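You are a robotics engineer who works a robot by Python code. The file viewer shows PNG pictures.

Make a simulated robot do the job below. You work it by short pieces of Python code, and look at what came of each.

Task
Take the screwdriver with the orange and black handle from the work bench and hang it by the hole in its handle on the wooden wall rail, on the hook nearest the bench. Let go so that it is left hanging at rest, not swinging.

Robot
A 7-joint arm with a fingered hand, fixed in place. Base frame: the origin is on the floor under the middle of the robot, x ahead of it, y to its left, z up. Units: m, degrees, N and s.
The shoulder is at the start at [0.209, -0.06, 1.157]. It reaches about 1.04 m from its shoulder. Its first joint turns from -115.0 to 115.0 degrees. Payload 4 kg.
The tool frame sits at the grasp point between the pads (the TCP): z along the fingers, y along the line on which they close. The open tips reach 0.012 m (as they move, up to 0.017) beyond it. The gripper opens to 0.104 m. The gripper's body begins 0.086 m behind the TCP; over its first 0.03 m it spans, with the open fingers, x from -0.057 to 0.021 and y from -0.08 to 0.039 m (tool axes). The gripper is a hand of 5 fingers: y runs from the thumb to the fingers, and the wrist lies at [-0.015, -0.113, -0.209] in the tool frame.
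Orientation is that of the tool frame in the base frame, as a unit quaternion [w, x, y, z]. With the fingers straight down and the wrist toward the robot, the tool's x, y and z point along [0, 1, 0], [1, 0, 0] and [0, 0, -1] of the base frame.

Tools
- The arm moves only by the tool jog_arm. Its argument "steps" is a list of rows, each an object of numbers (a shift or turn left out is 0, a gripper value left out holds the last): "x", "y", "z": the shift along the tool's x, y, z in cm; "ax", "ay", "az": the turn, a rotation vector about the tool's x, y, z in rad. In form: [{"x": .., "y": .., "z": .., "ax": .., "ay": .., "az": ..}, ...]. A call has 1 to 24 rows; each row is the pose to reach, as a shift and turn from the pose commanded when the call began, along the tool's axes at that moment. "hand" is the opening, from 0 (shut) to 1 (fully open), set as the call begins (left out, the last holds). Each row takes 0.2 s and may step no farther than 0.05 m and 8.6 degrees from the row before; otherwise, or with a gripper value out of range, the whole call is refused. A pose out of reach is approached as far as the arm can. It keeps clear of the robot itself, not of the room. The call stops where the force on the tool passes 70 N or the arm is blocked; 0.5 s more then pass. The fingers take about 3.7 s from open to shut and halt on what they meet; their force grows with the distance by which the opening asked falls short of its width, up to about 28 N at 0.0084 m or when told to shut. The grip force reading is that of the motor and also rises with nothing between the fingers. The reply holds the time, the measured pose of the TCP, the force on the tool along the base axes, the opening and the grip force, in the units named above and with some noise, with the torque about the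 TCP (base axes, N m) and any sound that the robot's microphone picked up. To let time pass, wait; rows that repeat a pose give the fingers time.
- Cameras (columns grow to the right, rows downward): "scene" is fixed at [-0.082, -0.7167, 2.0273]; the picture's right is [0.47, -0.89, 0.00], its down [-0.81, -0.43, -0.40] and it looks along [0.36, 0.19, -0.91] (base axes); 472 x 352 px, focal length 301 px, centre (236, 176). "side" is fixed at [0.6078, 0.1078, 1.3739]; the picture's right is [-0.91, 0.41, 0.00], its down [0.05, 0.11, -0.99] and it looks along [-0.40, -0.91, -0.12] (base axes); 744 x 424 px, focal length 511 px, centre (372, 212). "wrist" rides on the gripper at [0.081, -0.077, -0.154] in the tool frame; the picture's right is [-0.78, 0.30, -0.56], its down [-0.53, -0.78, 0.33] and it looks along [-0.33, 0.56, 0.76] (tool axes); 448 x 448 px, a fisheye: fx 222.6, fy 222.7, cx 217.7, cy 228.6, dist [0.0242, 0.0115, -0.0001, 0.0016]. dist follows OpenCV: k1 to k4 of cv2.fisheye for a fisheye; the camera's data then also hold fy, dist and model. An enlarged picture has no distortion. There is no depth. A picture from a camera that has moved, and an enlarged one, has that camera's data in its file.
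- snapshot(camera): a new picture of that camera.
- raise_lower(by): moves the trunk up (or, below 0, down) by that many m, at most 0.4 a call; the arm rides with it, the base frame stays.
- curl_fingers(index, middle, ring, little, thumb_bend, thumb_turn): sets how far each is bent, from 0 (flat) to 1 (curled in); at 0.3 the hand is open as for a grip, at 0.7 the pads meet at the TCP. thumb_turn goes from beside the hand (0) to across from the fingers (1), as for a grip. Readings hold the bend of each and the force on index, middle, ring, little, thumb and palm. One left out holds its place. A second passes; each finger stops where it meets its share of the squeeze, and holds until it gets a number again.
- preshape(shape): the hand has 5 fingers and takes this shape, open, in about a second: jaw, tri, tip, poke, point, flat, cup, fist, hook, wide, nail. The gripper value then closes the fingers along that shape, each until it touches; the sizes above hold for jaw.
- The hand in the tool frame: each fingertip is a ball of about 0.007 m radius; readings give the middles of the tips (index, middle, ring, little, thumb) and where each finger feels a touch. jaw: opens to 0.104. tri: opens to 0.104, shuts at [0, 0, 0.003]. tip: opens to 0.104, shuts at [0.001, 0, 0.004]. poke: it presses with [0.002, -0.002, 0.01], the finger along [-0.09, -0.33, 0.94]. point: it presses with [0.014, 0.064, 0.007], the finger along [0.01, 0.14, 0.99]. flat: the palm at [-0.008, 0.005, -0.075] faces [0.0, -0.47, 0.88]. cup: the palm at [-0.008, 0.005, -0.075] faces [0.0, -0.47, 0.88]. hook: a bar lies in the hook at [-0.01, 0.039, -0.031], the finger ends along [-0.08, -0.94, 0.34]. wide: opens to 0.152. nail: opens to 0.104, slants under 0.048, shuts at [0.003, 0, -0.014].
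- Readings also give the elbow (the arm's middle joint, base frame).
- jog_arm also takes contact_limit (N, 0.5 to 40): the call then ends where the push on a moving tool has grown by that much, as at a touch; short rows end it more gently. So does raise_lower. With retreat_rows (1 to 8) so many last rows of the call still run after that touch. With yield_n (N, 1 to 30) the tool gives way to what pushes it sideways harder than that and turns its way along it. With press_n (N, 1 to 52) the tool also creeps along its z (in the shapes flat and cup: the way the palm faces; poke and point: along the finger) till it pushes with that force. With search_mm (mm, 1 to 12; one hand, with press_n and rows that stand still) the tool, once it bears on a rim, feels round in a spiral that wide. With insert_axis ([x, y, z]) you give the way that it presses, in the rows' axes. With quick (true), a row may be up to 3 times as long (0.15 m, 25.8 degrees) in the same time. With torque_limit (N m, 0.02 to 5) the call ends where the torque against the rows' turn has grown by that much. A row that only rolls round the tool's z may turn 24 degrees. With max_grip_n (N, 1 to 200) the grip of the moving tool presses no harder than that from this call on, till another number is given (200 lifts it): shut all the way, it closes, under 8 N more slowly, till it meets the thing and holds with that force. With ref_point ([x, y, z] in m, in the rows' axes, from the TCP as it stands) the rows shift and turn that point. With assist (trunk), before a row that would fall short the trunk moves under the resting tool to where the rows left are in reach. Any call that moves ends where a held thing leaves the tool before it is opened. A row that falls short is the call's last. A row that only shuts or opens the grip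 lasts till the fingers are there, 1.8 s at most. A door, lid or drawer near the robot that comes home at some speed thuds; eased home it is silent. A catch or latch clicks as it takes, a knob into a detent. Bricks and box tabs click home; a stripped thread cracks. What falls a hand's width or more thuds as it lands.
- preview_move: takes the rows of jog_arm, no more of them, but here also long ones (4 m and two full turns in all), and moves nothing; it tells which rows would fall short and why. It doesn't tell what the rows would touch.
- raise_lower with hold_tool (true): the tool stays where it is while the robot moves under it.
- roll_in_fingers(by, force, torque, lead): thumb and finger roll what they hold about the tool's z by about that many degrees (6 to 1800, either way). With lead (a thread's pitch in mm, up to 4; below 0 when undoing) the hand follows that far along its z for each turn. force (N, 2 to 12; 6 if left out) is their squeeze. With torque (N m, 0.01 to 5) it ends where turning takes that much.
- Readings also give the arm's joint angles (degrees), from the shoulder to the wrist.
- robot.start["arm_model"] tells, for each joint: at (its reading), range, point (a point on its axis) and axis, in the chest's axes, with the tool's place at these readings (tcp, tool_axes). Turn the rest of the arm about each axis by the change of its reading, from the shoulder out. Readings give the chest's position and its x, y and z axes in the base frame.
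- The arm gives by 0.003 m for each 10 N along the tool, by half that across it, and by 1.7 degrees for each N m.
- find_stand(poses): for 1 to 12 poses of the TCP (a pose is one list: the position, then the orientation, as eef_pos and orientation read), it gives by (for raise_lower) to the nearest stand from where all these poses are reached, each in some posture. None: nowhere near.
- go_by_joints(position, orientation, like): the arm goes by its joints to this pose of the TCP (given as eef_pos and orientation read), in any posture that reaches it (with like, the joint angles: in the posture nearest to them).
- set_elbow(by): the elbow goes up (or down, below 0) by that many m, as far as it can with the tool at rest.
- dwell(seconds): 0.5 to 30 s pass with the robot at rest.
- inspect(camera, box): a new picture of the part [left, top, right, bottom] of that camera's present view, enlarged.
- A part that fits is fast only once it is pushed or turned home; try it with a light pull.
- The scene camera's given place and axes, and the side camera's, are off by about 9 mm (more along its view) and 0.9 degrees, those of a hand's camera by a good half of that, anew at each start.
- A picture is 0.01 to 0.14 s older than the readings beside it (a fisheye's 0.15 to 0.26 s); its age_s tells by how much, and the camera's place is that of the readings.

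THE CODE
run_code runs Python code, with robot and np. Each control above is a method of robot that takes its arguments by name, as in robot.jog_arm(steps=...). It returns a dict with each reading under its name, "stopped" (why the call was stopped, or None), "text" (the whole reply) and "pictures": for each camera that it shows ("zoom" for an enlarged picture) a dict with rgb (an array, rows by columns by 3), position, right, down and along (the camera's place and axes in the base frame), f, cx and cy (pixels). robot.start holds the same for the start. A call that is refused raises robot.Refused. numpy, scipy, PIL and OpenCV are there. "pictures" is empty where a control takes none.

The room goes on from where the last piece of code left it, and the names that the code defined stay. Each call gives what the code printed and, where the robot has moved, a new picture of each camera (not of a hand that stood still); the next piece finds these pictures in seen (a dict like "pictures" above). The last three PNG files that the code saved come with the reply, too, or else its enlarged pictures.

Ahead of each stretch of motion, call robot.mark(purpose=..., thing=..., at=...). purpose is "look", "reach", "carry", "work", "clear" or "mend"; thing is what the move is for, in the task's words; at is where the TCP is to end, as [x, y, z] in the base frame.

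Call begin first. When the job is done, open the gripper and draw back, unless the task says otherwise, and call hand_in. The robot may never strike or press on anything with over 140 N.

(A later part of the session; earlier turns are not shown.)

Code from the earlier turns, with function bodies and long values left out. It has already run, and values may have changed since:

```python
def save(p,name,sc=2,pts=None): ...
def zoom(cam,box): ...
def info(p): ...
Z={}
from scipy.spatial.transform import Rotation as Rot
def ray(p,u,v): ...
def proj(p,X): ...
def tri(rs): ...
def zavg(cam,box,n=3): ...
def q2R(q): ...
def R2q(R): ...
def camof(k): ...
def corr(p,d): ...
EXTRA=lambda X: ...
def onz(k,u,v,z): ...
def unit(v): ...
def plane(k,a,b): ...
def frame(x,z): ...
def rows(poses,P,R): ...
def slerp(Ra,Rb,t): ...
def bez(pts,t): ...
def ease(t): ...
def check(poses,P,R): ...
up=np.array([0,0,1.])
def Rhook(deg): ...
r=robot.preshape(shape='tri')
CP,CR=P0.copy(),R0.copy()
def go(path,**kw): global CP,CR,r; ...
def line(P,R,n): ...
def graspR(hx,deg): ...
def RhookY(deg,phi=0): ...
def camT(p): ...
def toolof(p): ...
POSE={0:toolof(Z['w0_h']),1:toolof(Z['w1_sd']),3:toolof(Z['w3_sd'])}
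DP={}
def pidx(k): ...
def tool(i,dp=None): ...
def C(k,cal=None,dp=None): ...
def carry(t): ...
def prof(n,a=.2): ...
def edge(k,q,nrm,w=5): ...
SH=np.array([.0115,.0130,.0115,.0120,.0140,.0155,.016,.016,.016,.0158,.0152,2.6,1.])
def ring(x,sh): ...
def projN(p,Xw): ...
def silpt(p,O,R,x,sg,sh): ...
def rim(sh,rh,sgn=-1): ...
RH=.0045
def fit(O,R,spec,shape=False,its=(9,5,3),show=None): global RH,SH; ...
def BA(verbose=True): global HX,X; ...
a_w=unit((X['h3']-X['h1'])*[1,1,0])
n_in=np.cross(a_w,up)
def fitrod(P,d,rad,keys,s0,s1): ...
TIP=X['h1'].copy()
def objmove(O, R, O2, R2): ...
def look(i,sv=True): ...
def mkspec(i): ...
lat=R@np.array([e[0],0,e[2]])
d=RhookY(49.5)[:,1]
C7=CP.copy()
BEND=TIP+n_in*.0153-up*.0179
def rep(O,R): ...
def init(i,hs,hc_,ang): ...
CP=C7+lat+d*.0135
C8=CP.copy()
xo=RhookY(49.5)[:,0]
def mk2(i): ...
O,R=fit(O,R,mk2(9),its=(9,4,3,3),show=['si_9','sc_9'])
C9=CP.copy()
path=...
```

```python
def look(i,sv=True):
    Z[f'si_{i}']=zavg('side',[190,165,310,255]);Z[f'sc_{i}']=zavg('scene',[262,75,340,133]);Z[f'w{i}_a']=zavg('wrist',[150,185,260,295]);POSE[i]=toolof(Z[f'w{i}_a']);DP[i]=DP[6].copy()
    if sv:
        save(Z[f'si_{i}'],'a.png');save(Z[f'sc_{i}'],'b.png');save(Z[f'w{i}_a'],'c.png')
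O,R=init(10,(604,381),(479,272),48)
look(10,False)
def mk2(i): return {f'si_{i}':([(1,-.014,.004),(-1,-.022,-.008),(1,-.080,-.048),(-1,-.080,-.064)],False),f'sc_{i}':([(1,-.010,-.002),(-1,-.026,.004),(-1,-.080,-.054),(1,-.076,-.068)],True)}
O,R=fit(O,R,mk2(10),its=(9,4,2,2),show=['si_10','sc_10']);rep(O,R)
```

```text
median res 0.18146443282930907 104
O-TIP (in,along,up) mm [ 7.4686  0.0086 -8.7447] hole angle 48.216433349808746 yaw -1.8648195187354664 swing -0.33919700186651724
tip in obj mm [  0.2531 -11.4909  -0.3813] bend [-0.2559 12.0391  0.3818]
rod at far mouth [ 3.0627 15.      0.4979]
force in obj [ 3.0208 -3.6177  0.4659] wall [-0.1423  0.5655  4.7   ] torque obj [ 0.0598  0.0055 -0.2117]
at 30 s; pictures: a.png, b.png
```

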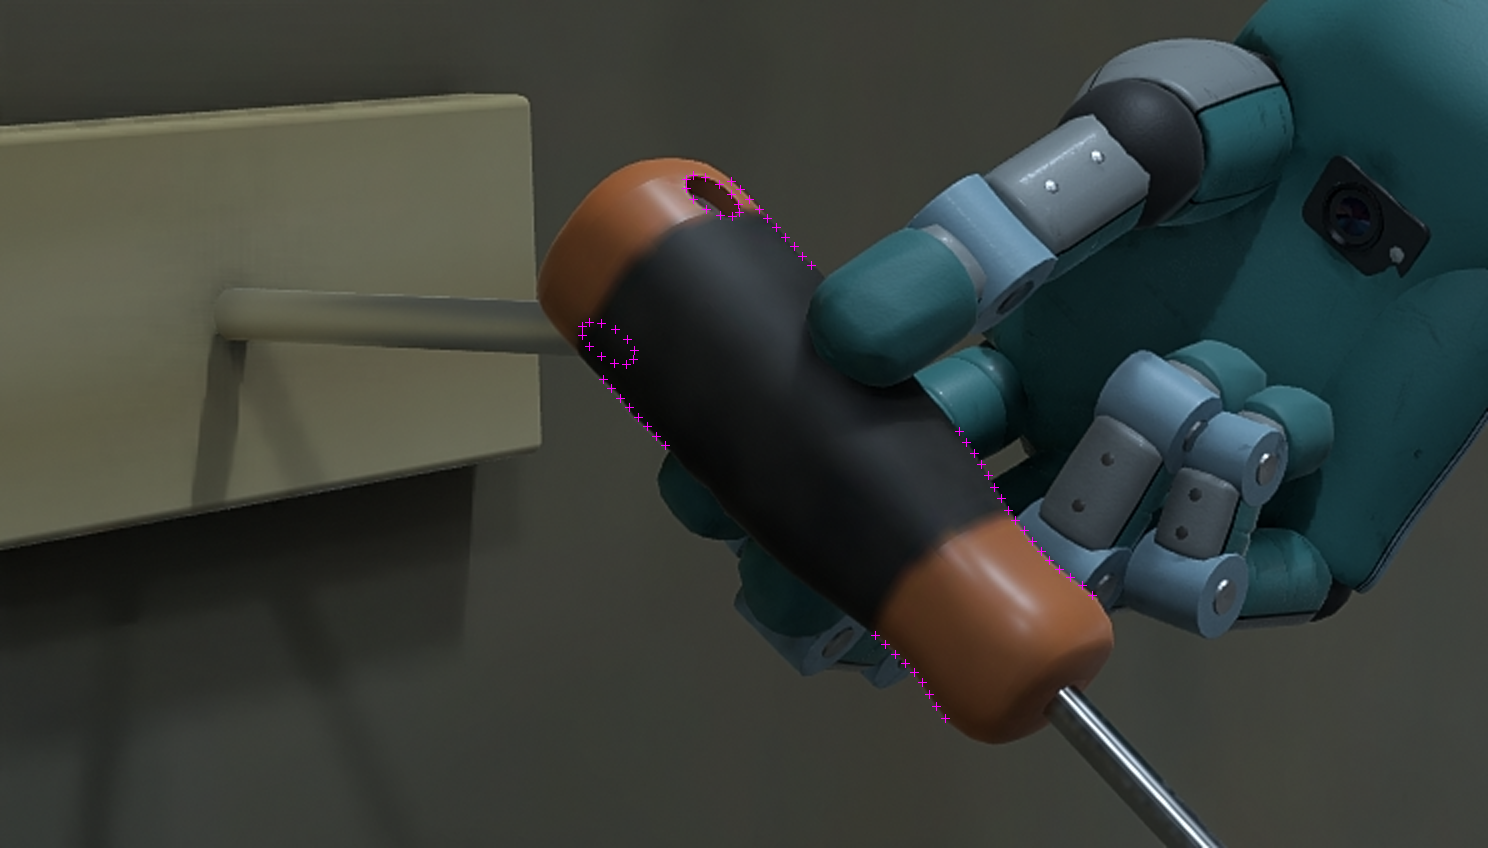

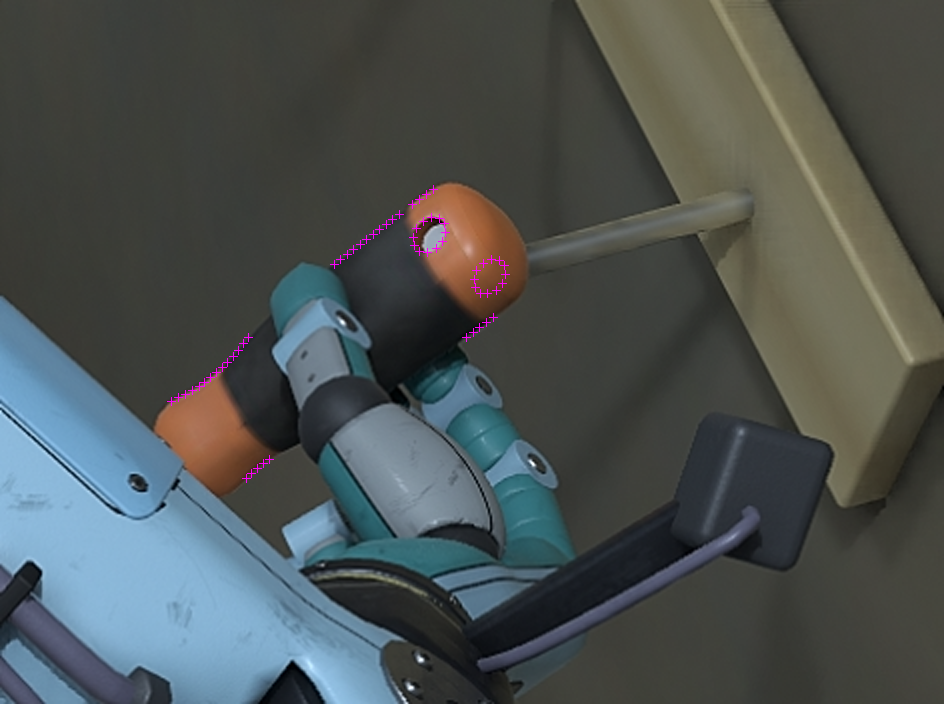

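```python
O10,Ro10=O,R
C10,CR10=CP.copy(),CR.copy()
piv=BEND+n_in*.004+up*.00385
def swing(Pc,Rc,piv,deg,shift):
    dR=Rot.from_rotvec(-a_w*np.radians(deg)).as_matrix();return piv+dR@(Pc-piv)+shift,dR@Rc
print(Rot.from_rotvec(-a_w*np.radians(10)).as_matrix()@RhookY(48)[:,1],RhookY(38)[:,1])
path=[swing(C10+up*.002*min(1,t*3),CR10,piv,12*t,np.zeros(3)) for t in np.arange(1,9)/8]
robot.mark(purpose='carry',thing='screwdriver round the bend of the hook',at=[float(v) for v in path[-1][0]])
go(path,torque_limit=.35)
look(11)
```

```text
[ 0.5564 -0.558  -0.6157] [ 0.5564 -0.558  -0.6157]
clock: 31.8
eef_pos: [0.4836, -0.5947, 1.2829]
orientation: [-0.412, 0.756, -0.007, 0.509]
contact_force: [-4.0, 3.7, 7.3]
ft_torque: [0.1, -0.03, 0.07]
width: 0.0205
grasp_force: 28.2
shape: tri
bend: [0.63, 0.64, 1.0, 1.0, 0.6, 1.0]
finger forces: [12.5, 9.3, 0.0, 0.0, 30.7, 0.0]
fingertips: [[0.0089, 0.0168, 0.003], [-0.0089, 0.0158, 0.0037], [-0.0257, -0.0055, -0.0663], [-0.0362, -0.0048, -0.0704], [0.0029, -0.0208, 0.0033]]
touch: [[0.0086, 0.0128, 0.003], [-0.0078, 0.0108, 0.0033], -, -, [0.0027, -0.0169, 0.0038]]
joint angles: [60.8, 31.3, -34.1, 90.2, 76.0, 89.7, -1.0]
elbow: [0.3074, -0.2897, 1.5011]
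joints allow a turn about the tool's z of: [70.0, -170.0]
trunk travel left (down, up): [-0.692, 0.218]
chest position: [0.209, -0.0007, 1.157]
chest axes: [[1.0, 0.0, -0.0002], [0.0, 1.0, 0.0007], [0.0002, -0.0007, 1.0]]
stopped None err [-0.0003  0.0012  0.0032] [ 0.2813 -0.427   0.0209]
at 32 s; pictures: scene, wrist, side, a.png, b.png, c.png
```

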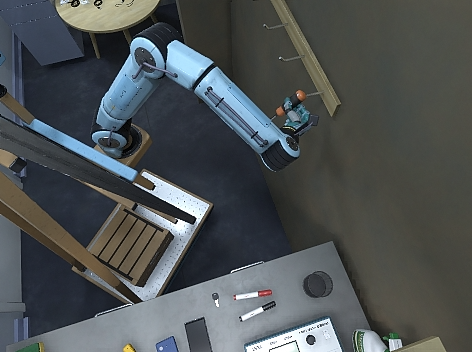

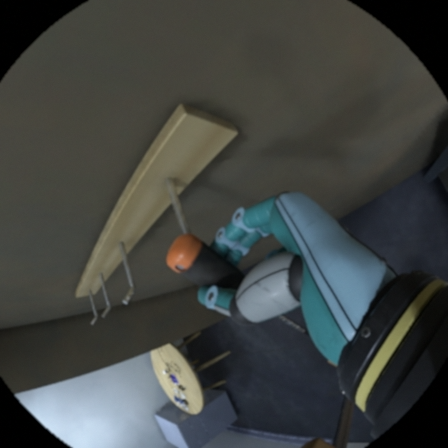

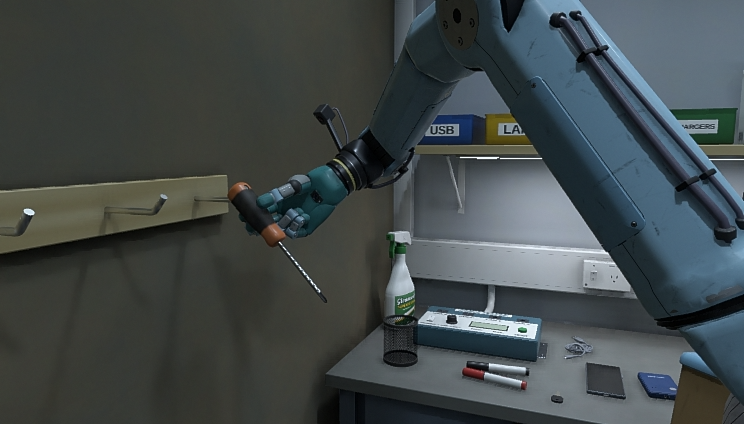

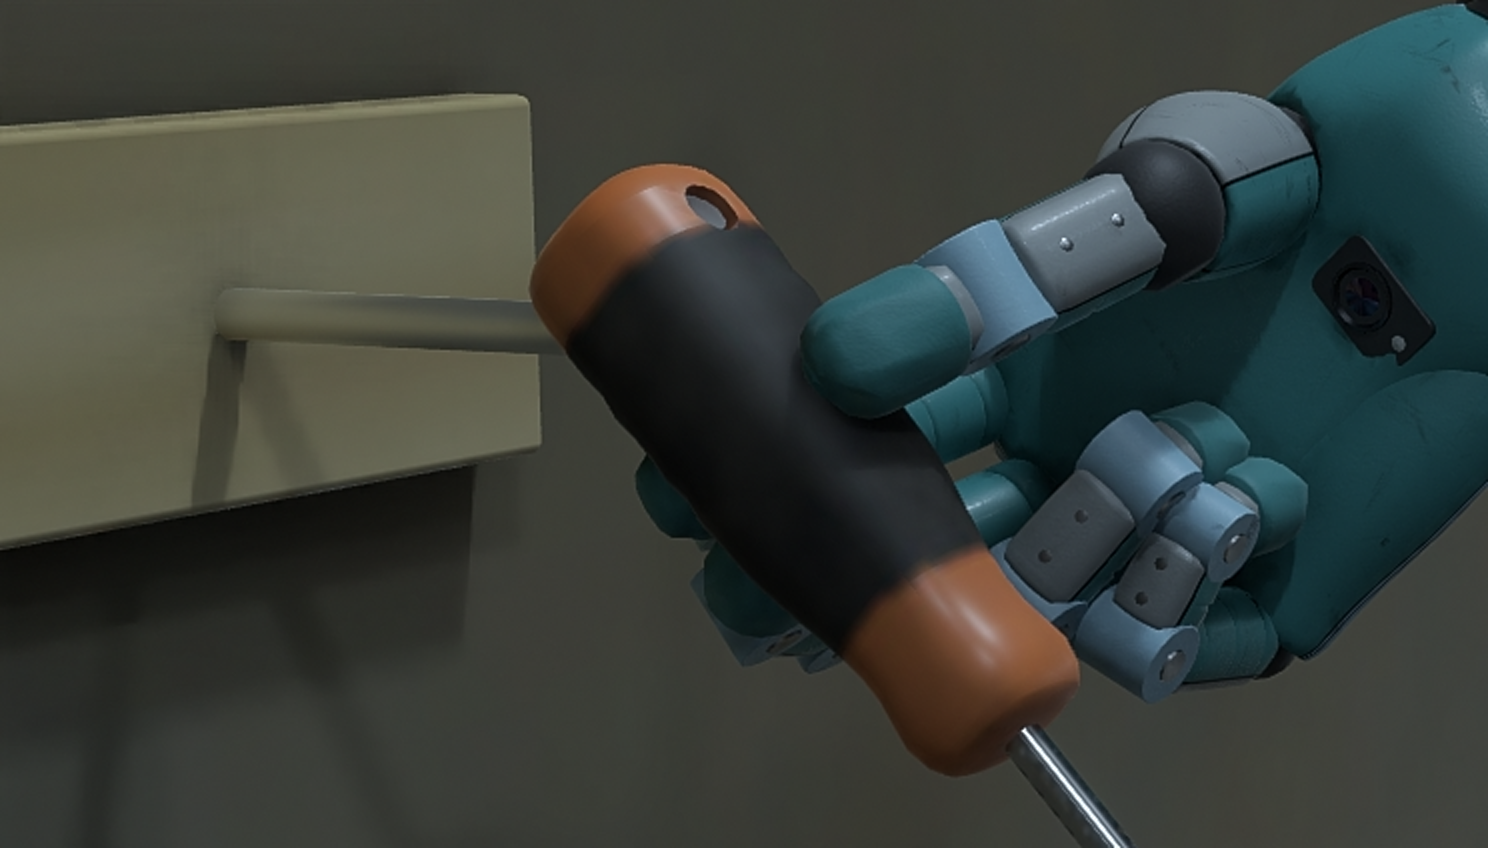

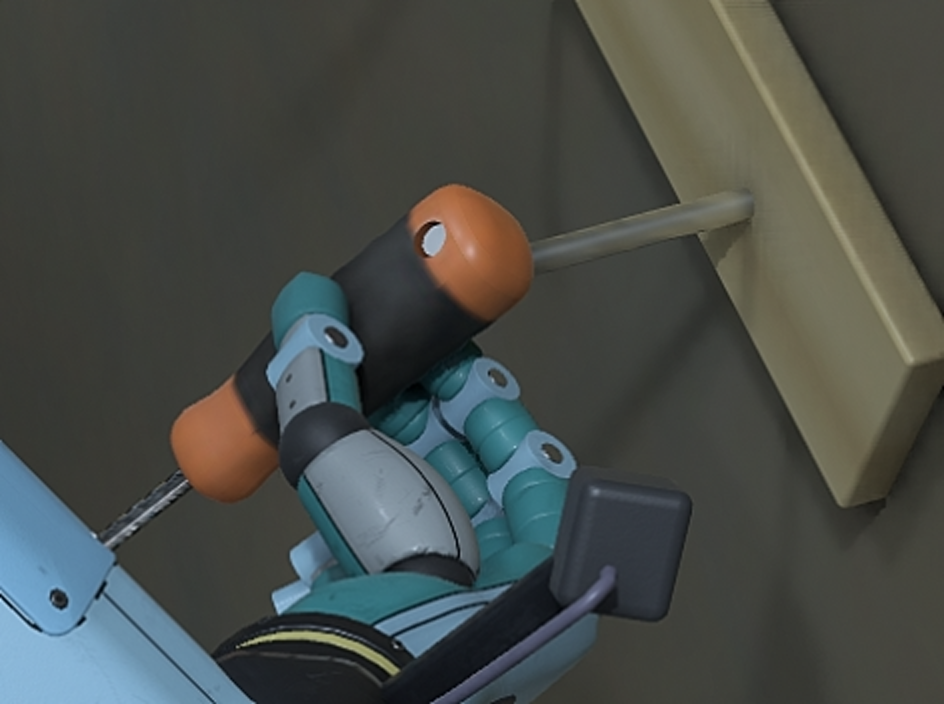

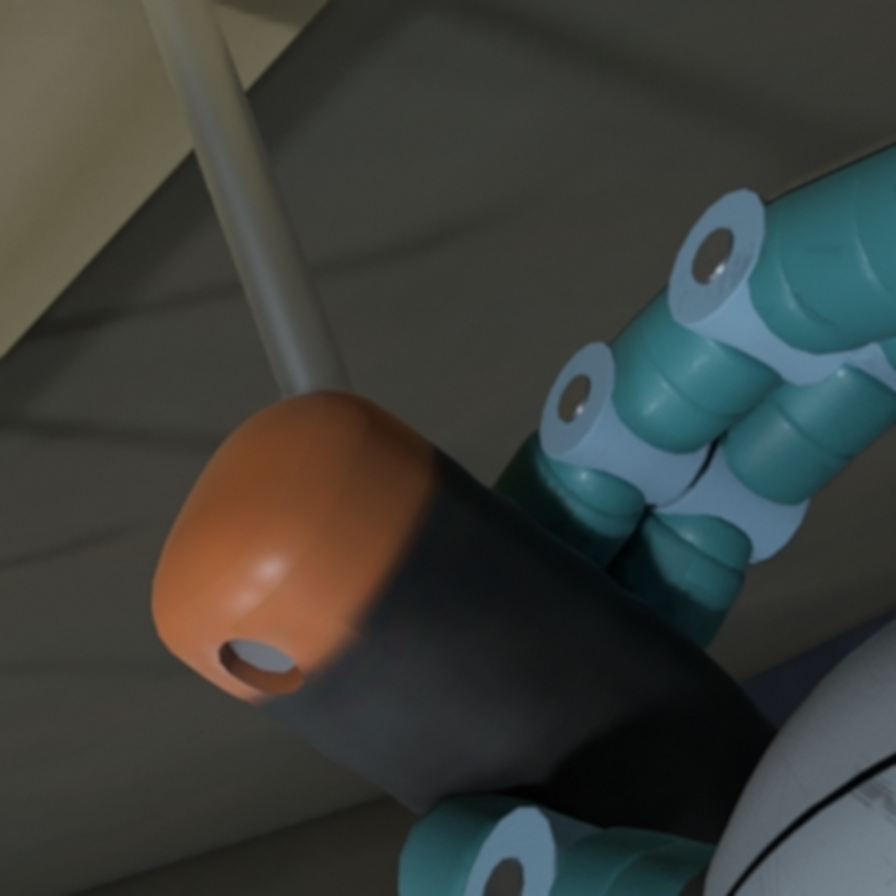

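```python
O,R=init(11,(712,207),(431,239),43)
O,R=fit(O,R,mk2(11),its=(9,4,2,2),show=['si_11','sc_11']);rep(O,R)
O11,Ro11=O,R
```

```text
median res 0.19388419198549872 101
O-TIP (in,along,up) mm [ 8.6784 -0.0414 -9.5039] hole angle 43.79753704807372 yaw -1.7306283251863526 swing -0.8052848164170601
tip in obj mm [  0.8526 -12.8375  -0.3345] bend [-1.4776 10.585   0.3404]
rod at far mouth [ 2.7592 15.      0.5334]
force in obj [ 2.2255 -9.6642 -0.481 ] wall [-5.4444 -0.2201  8.3   ] torque obj [0.1134 0.0163 0.0517]
at 32 s; pictures: a.png, b.png
```

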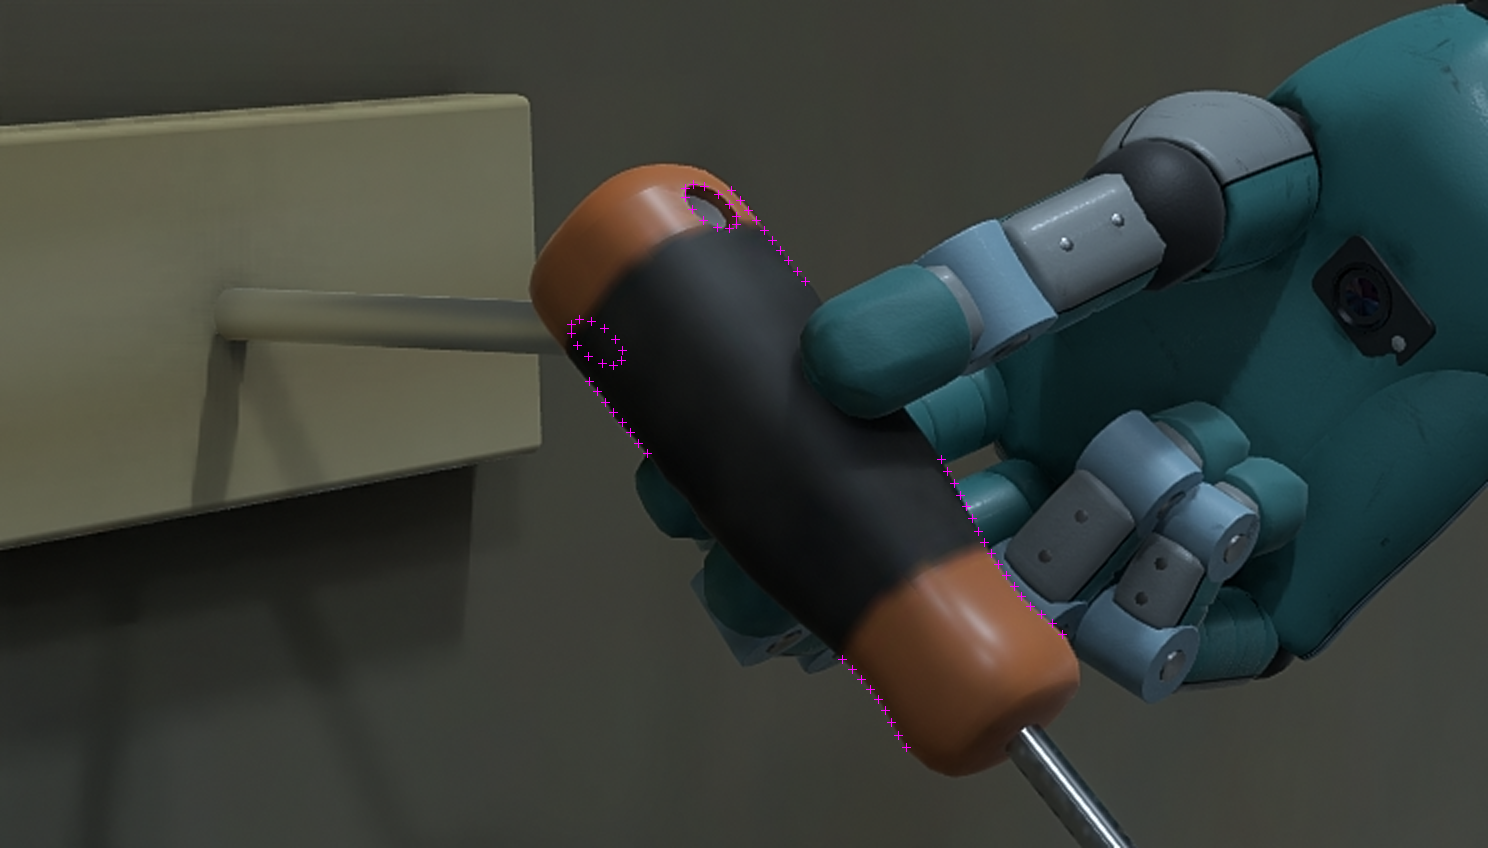

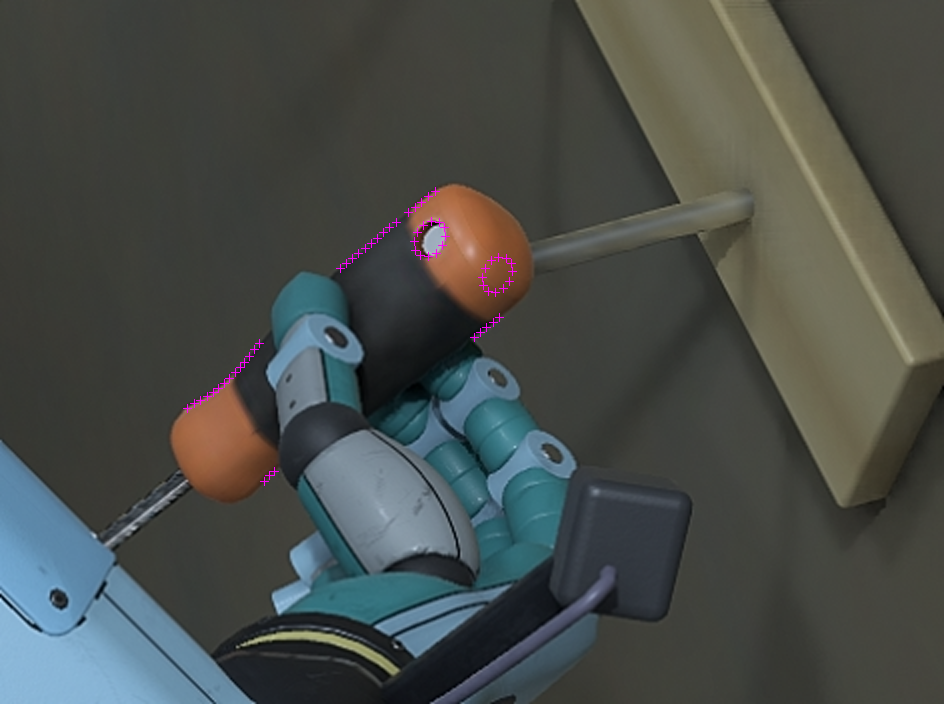

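```python
Z['si_11z']=zavg('side',[225,175,270,205]);Z['sc_11z']=zavg('scene',[288,86,312,104])
sp=mk2(11);sp['si_11']=(sp['si_11'][0]+[(1,-.108,-.092),(-1,-.108,-.092)],True)
O,R=fit(O,R,sp,its=(1.5,1.2));rep(O,R)
a=np.linspace(0,2*np.pi,12,endpoint=False);Ft=RhookY(49.5)
disc=TIP+.00385*(np.outer(np.cos(a),Ft[:,0])+np.outer(np.sin(a),Ft[:,2]))
for k,nm in (('si_11z','a.png'),('sc_11z','b.png')):
    save(Z[k],nm,pts=list(projN(C(k),O+rim(SH,RH)@R.T)-.5)+[proj(C(k),TIP)-.5])
Z['si_h3z']=zavg('side',[0,200,70,242]);k='si_h3z'
B3=X['h3']+BEND-TIP;cam=C(k)
pts=[]
for c,dd in [(X['h3']+(B3-X['h3'])*t,unit(B3-X['h3'])) for t in np.linspace(0,1,6)]+[(B3+n_in*t,n_in) for t in (0,.004,.008,.012)]:
    n=unit(np.cross(c-cam['position'],dd));pts+=[proj(cam,c+n*.00385*sg)-.5 for sg in (-1,0,1)]
save(Z[k],'c.png',pts=pts)
```

```text
median res 0.1890411525318356 125
O-TIP (in,along,up) mm [ 8.6453 -0.0315 -9.5309] hole angle 43.79888559850952 yaw -1.5739962189156977 swing -0.8025625845727933
tip in obj mm [  0.8952 -12.8329  -0.3086] bend [-1.4353 10.5913  0.3025]
rod at far mouth [ 2.7949 15.      0.4829]
force in obj [ 2.2256 -9.6654 -0.4547] wall [-5.4444 -0.2201  8.3   ] torque obj [0.1134 0.0164 0.0517]
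at 32 s; pictures: a.png, b.png, c.png
```

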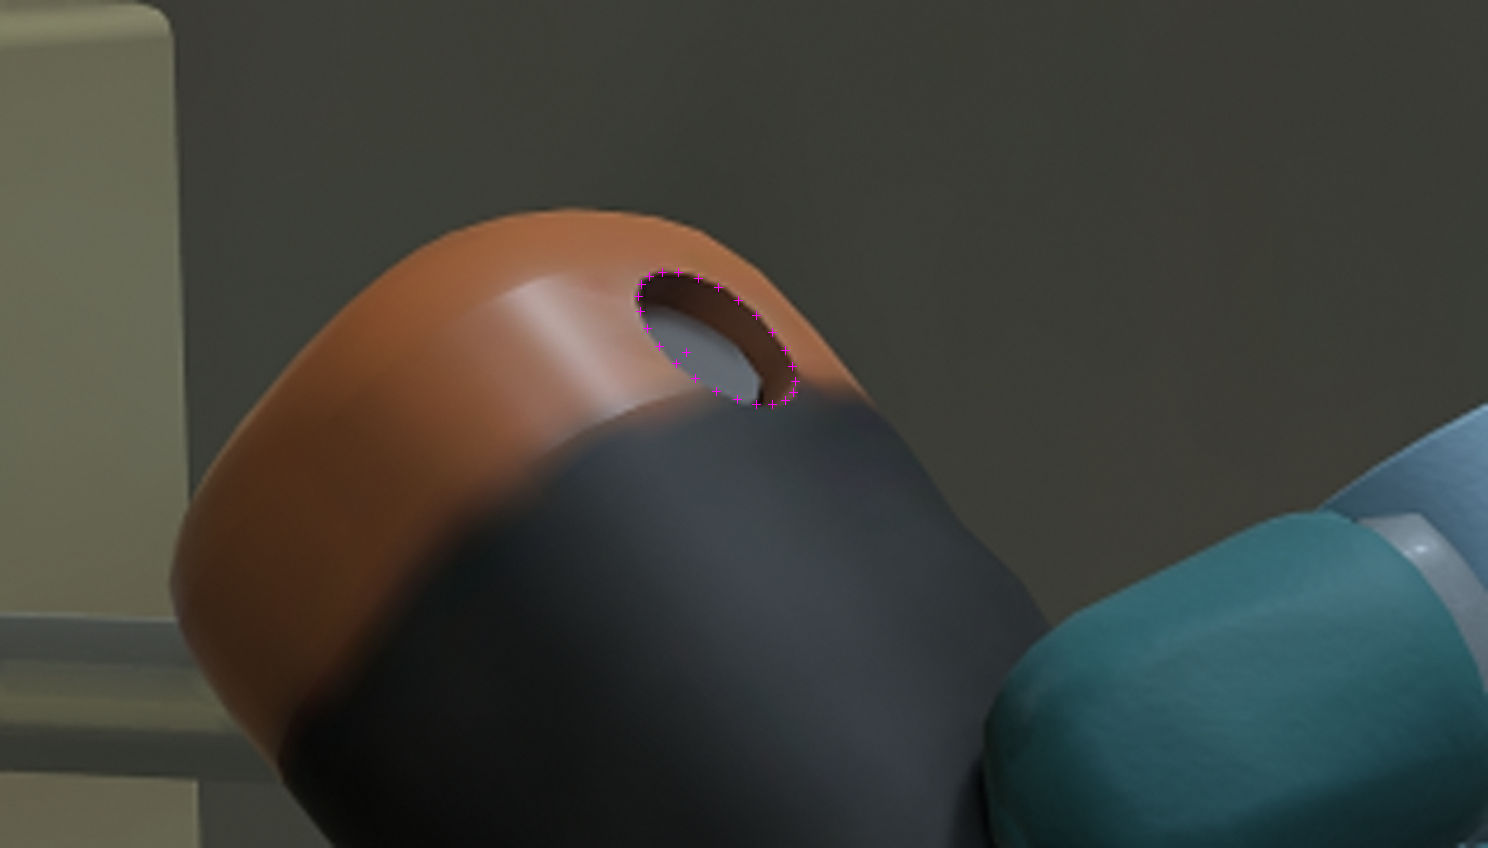

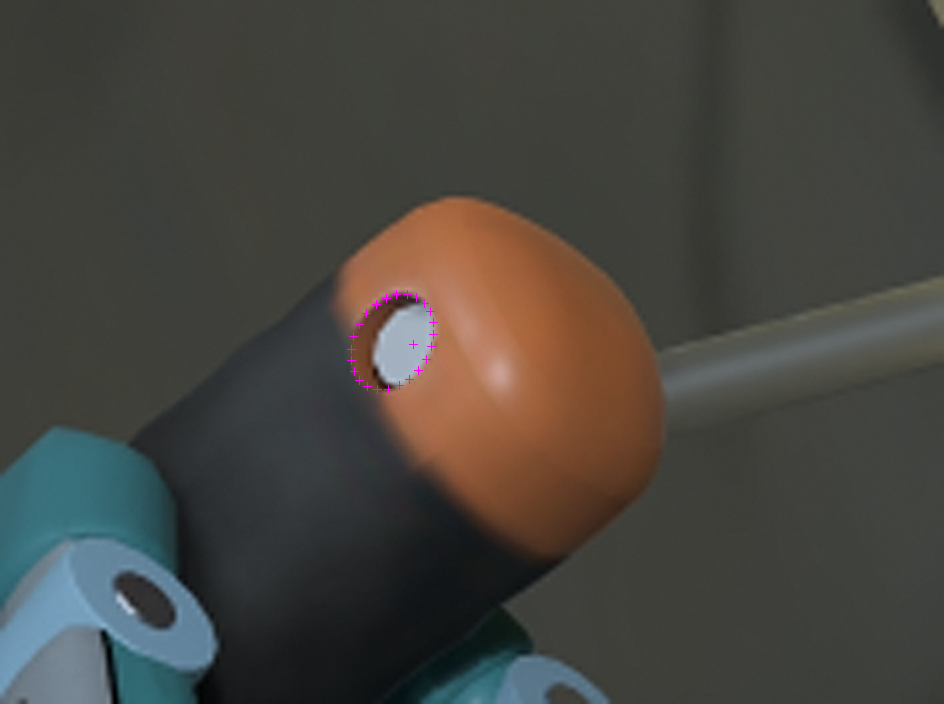

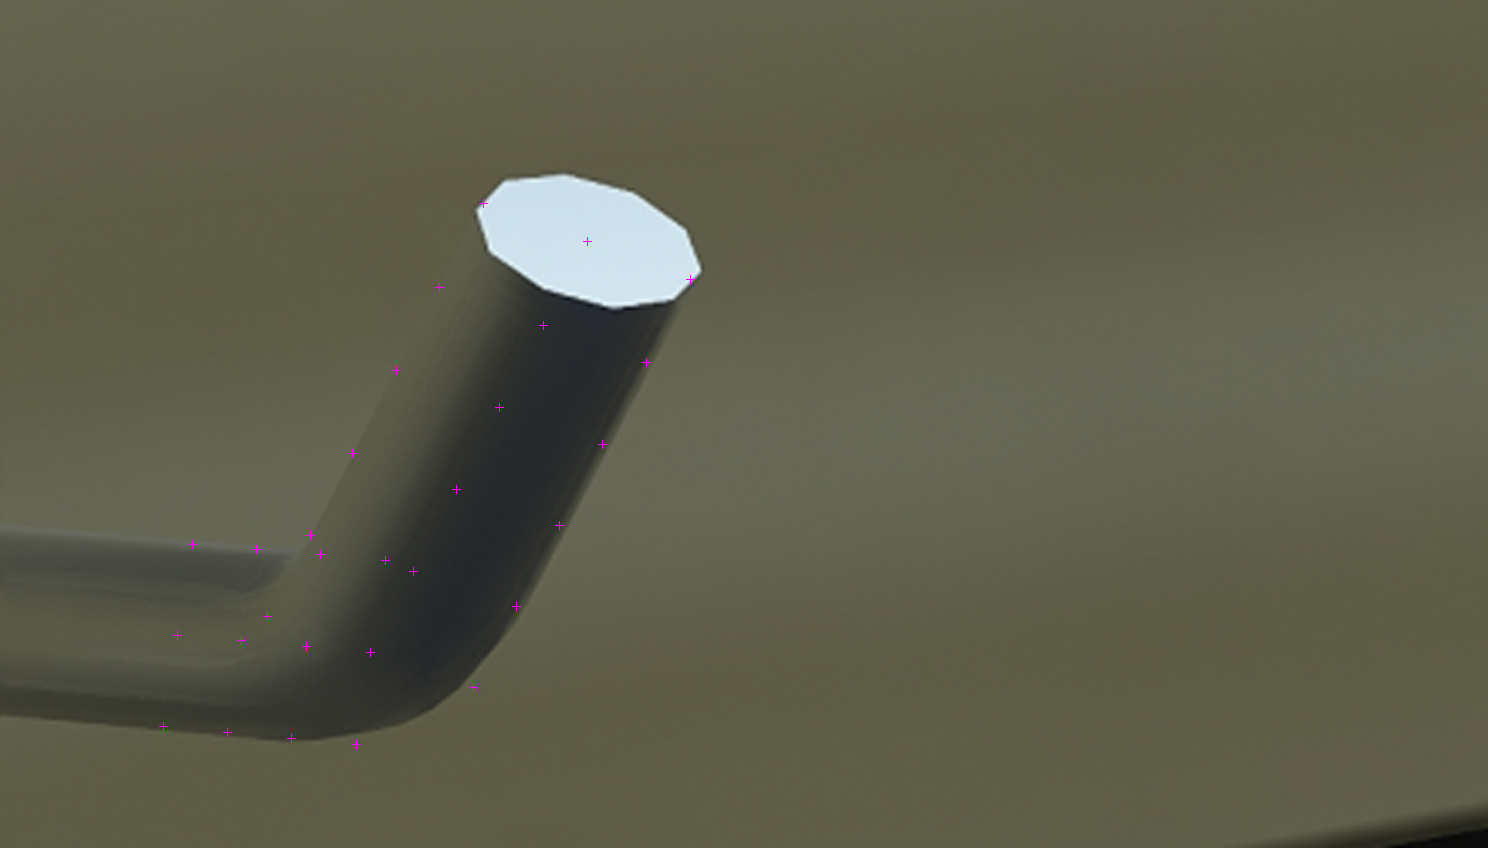

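```python
Pend=CP-a_w*.11-n_in*.07+up*.02
robot.mark(purpose='clear',thing='screwdriver hanging on the hook',at=[float(v) for v in Pend])
go([(CP,CR)],hand=0.65)
look(12)
```

```text
clock: 34.5
eef_pos: [0.4819, -0.5953, 1.2819]
orientation: [-0.412, 0.756, -0.008, 0.509]
contact_force: [0.2, 0.4, 0.4]
mean force: [-0.64, 0.31, 0.54]
ft_torque: [-0.01, 0.01, 0.04]
width: 0.0651
grasp_force: 0.0
shape: tri
bend: [0.44, 0.44, 0.95, 0.97, 0.46, 0.99]
finger forces: [0.1, 0.0, 0.0, 0.0, 0.0, 0.0]
fingertips: [[0.009, 0.0413, 0.0045], [-0.0086, 0.0394, 0.0032], [-0.0253, -0.0073, -0.0563], [-0.0367, -0.0079, -0.0628], [0.0006, -0.0411, 0.0032]]
joint angles: [60.9, 31.3, -34.1, 90.1, 75.9, 89.8, -0.9]
elbow: [0.3074, -0.2897, 1.5011]
joints allow a turn about the tool's z of: [70.0, -170.0]
trunk travel left (down, up): [-0.692, 0.218]
chest position: [0.2095, -0.0012, 1.1569]
chest axes: [[1.0, 0.0, -0.0006], [0.0, 1.0, 0.0011], [0.0006, -0.0011, 1.0]]
stopped None err [-0.002   0.0006  0.0022] [ 0.2227 -0.3801  0.1074]
at 35 s; pictures: scene, wrist, side, a.png, b.png, c.png
```

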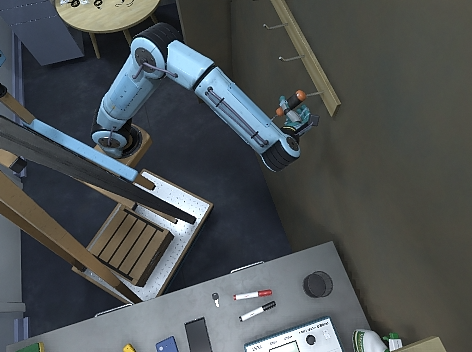

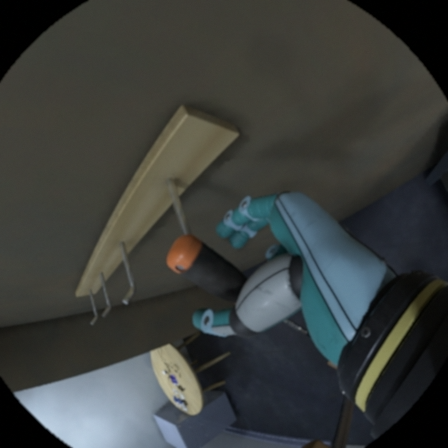

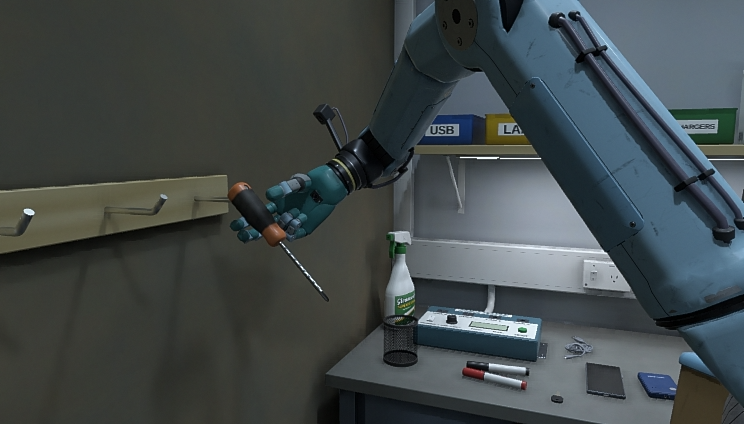

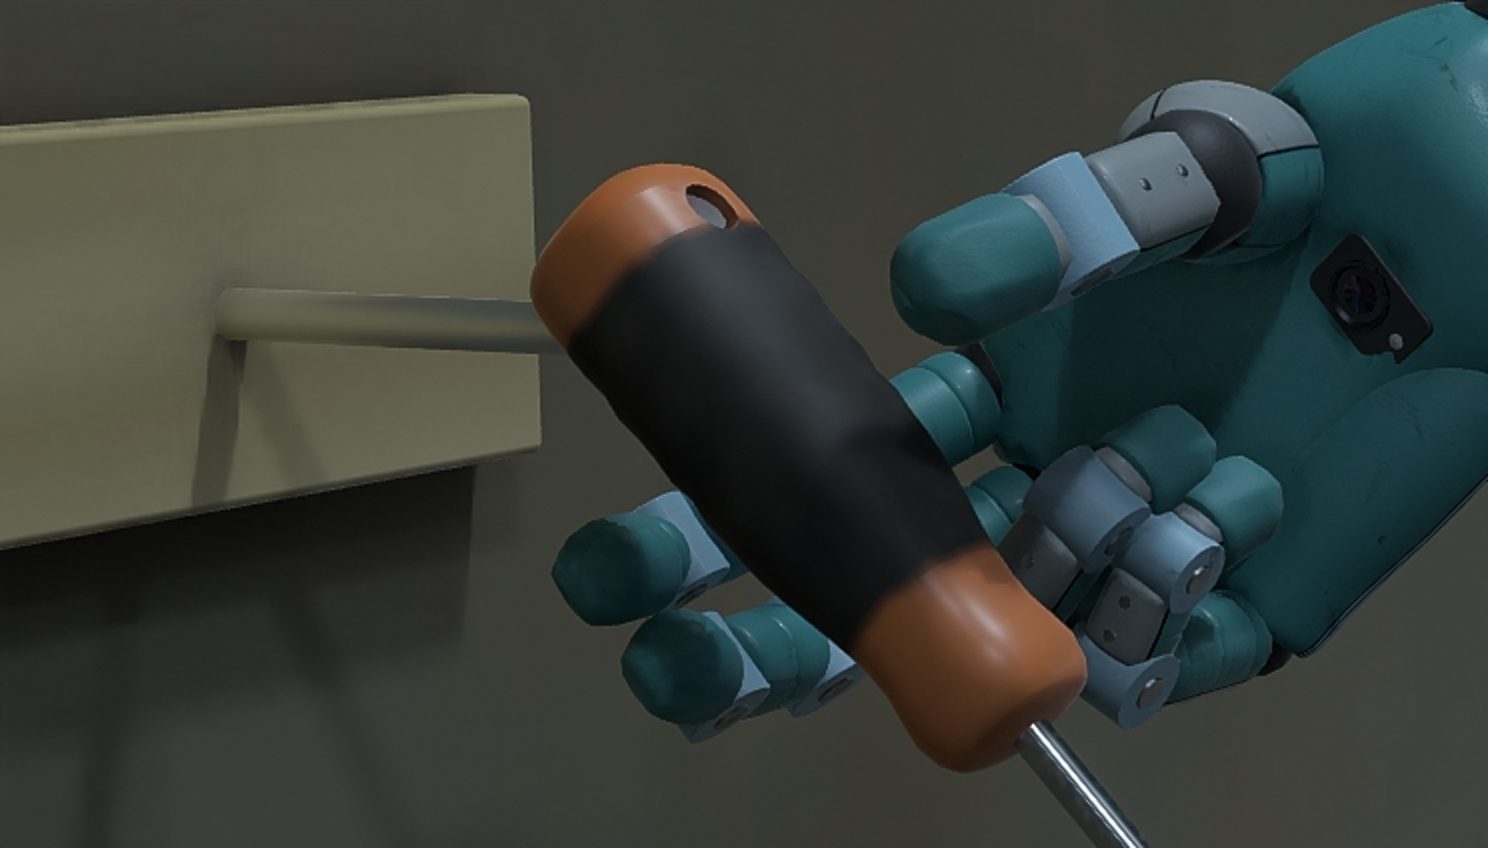

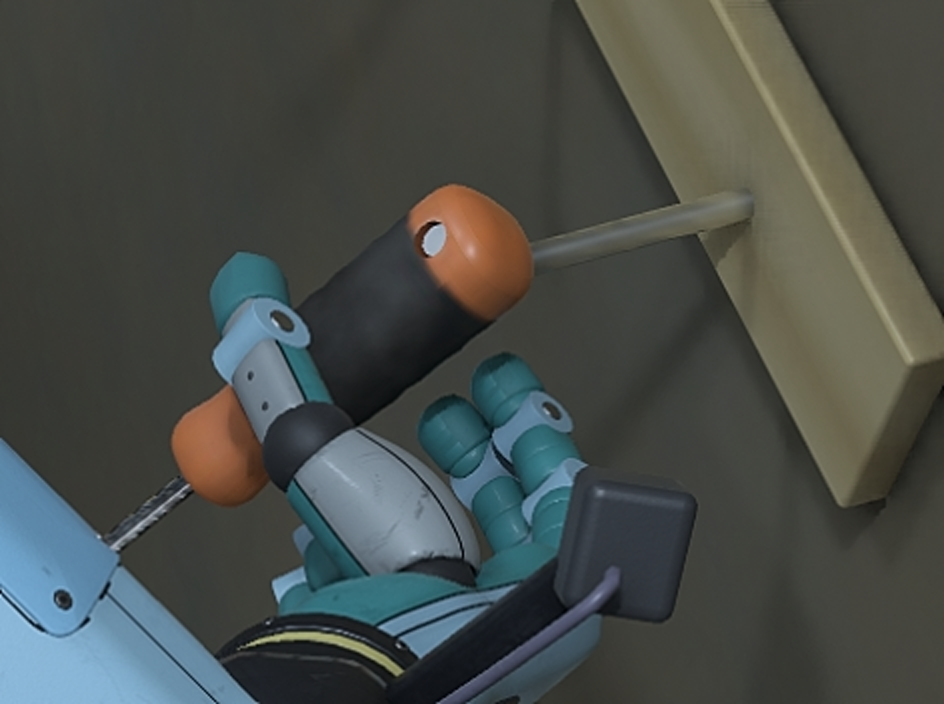

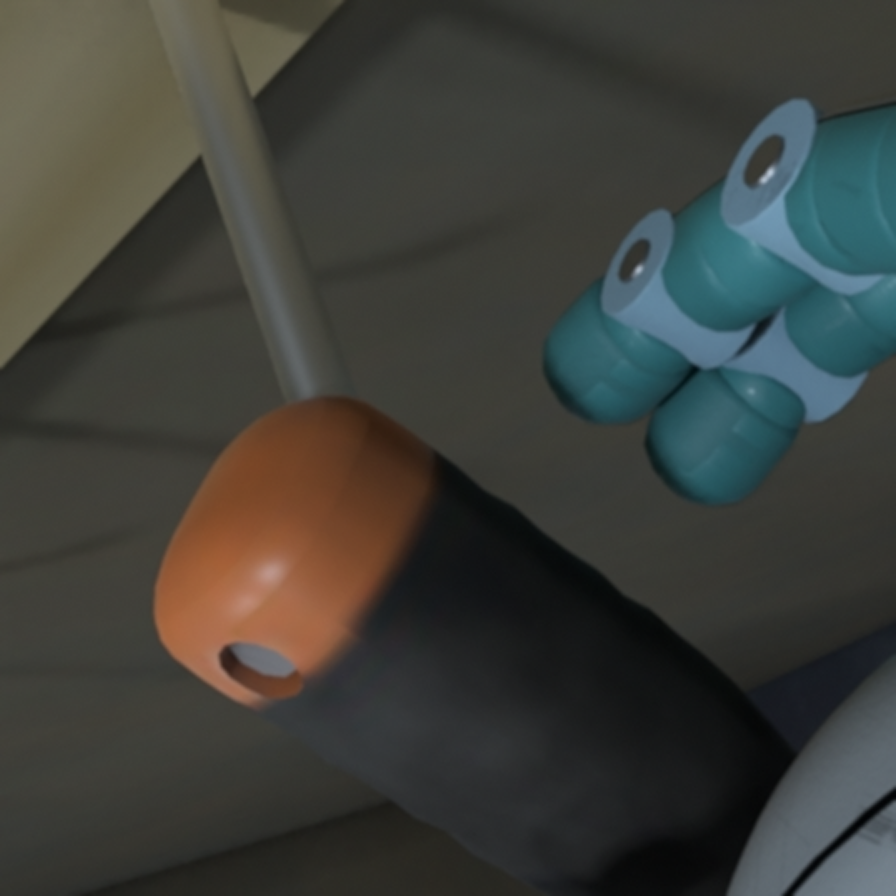

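```python
O,R=fit(O,R,{'si_12':([(1,-.022,.004),(-1,-.022,-.008),(1,-.080,-.048),(-1,-.080,-.064)],True),'sc_12':([(1,-.024,-.002),(-1,-.026,.004),(-1,-.080,-.068)],True)},its=(5,2,1.5));rep(O,R)
O12,Ro12=O,R
back=unit(-CR[:,2]-a_w)
path=[(bez([CP,CP+back*.05,CP+back*.09,Pend],t),CR) for t in prof(10,.4)]
print([(R.T@(p-CP)).round(3) for p,_ in path])
robot.mark(purpose='clear',thing='screwdriver hanging on the hook',at=[float(v) for v in Pend])
go(path,hand=0.9)
look(13,False)
O,R=fit(O,R,{'si_13':([(1,-.022,.004),(-1,-.022,-.008),(1,-.080,-.048),(-1,-.080,-.064)],True),'sc_13':([(1,-.024,-.002),(-1,-.026,.004),(-1,-.080,-.068)],True)},its=(5,2,1.5));rep(O,R)
print('moved mm',np.linalg.norm(O-O12)*1e3,'deg',np.degrees(Rot.from_matrix(Ro12.T@R).magnitude()))
Z['si_f']=zavg('side',[180,160,380,315]);save(Z['si_f'],'a.png');save(Z['sc_13'],'b.png');save(zoom('scene',[240,272,346,351]),'c.png')
```

```text
median res 0.17633791916514477 127
O-TIP (in,along,up) mm [ 8.646  -0.0475 -9.4821] hole angle 44.151346367546694 yaw -1.2861412401625725 swing 0.24714042041126474
tip in obj mm [  0.7768 -12.8064  -0.2433] bend [-1.4012 10.6344  0.2923]
rod at far mouth [ 2.8405 15.      0.372 ]
force in obj [ 0.6357 -1.5489 -0.2719] wall [-0.6714 -0.2343  1.54  ] torque obj [ 0.0188 -0.038  -0.001 ]
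[array([ 0.   , -0.   , -0.003]), array([ 0.   , -0.001, -0.012]), array([-0.   , -0.002, -0.027]), array([-0.001, -0.005, -0.046]), array([-0.004, -0.011, -0.066]), array([-0.01 , -0.022, -0.084]), array([-0.019, -0.036, -0.097]), array([-0.027, -0.049, -0.106]), array([-0.033, -0.058, -0.11 ]), array([-0.035, -0.062, -0.111])]
clock: 37.0
eef_pos: [0.3558, -0.6235, 1.2998]
orientation: [-0.412, 0.756, -0.009, 0.51]
contact_force: [0.3, 0.0, -0.3]
ft_torque: [0.0, 0.02, -0.03]
width: 0.091
grasp_force: 0.0
shape: tri
bend: [0.34, 0.34, 0.95, 0.96, 0.36, 0.98]
finger forces: [0.0, 0.0, 0.0, 0.0, 0.1, 0.1]
fingertips: [[0.0086, 0.0543, 0.0036], [-0.0087, 0.0529, 0.0031], [-0.0253, -0.0073, -0.0563], [-0.0356, -0.0082, -0.0624], [-0.0005, -0.054, 0.0029]]
joint angles: [74.3, 34.6, -34.8, 82.1, 72.4, 101.8, -3.1]
elbow: [0.263, -0.323, 1.4866]
joints allow a turn about the tool's z of: [50.0, -120.0]
trunk travel left (down, up): [-0.692, 0.218]
chest position: [0.2094, -0.0013, 1.1569]
chest axes: [[1.0, 0.0, -0.0005], [0.0, 1.0, 0.0012], [0.0005, -0.0012, 1.0]]
stopped None err [-0.0008  0.0005  0.0001] [ 0.165  -0.2465  0.1468]
median res 0.1783062876402802 127
O-TIP (in,along,up) mm [ 8.646  -0.0757 -9.4769] hole angle 44.13382601367248 yaw -1.397143469084146 swing 0.22251121687307407
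tip in obj mm [  0.7766 -12.8027  -0.2396] bend [-1.4075 10.6364  0.3406]
rod at far mouth [ 2.8301 15.      0.4306]
force in obj [ 0.6506 -0.3407  0.2017] wall [0.2118 0.2124 0.7   ] torque obj [-0.0313  0.0104  0.0145]
moved mm 0.02863212235044749 deg 0.11476220300193314
at 37 s; pictures: scene, wrist, side, a.png, b.png, c.png
```

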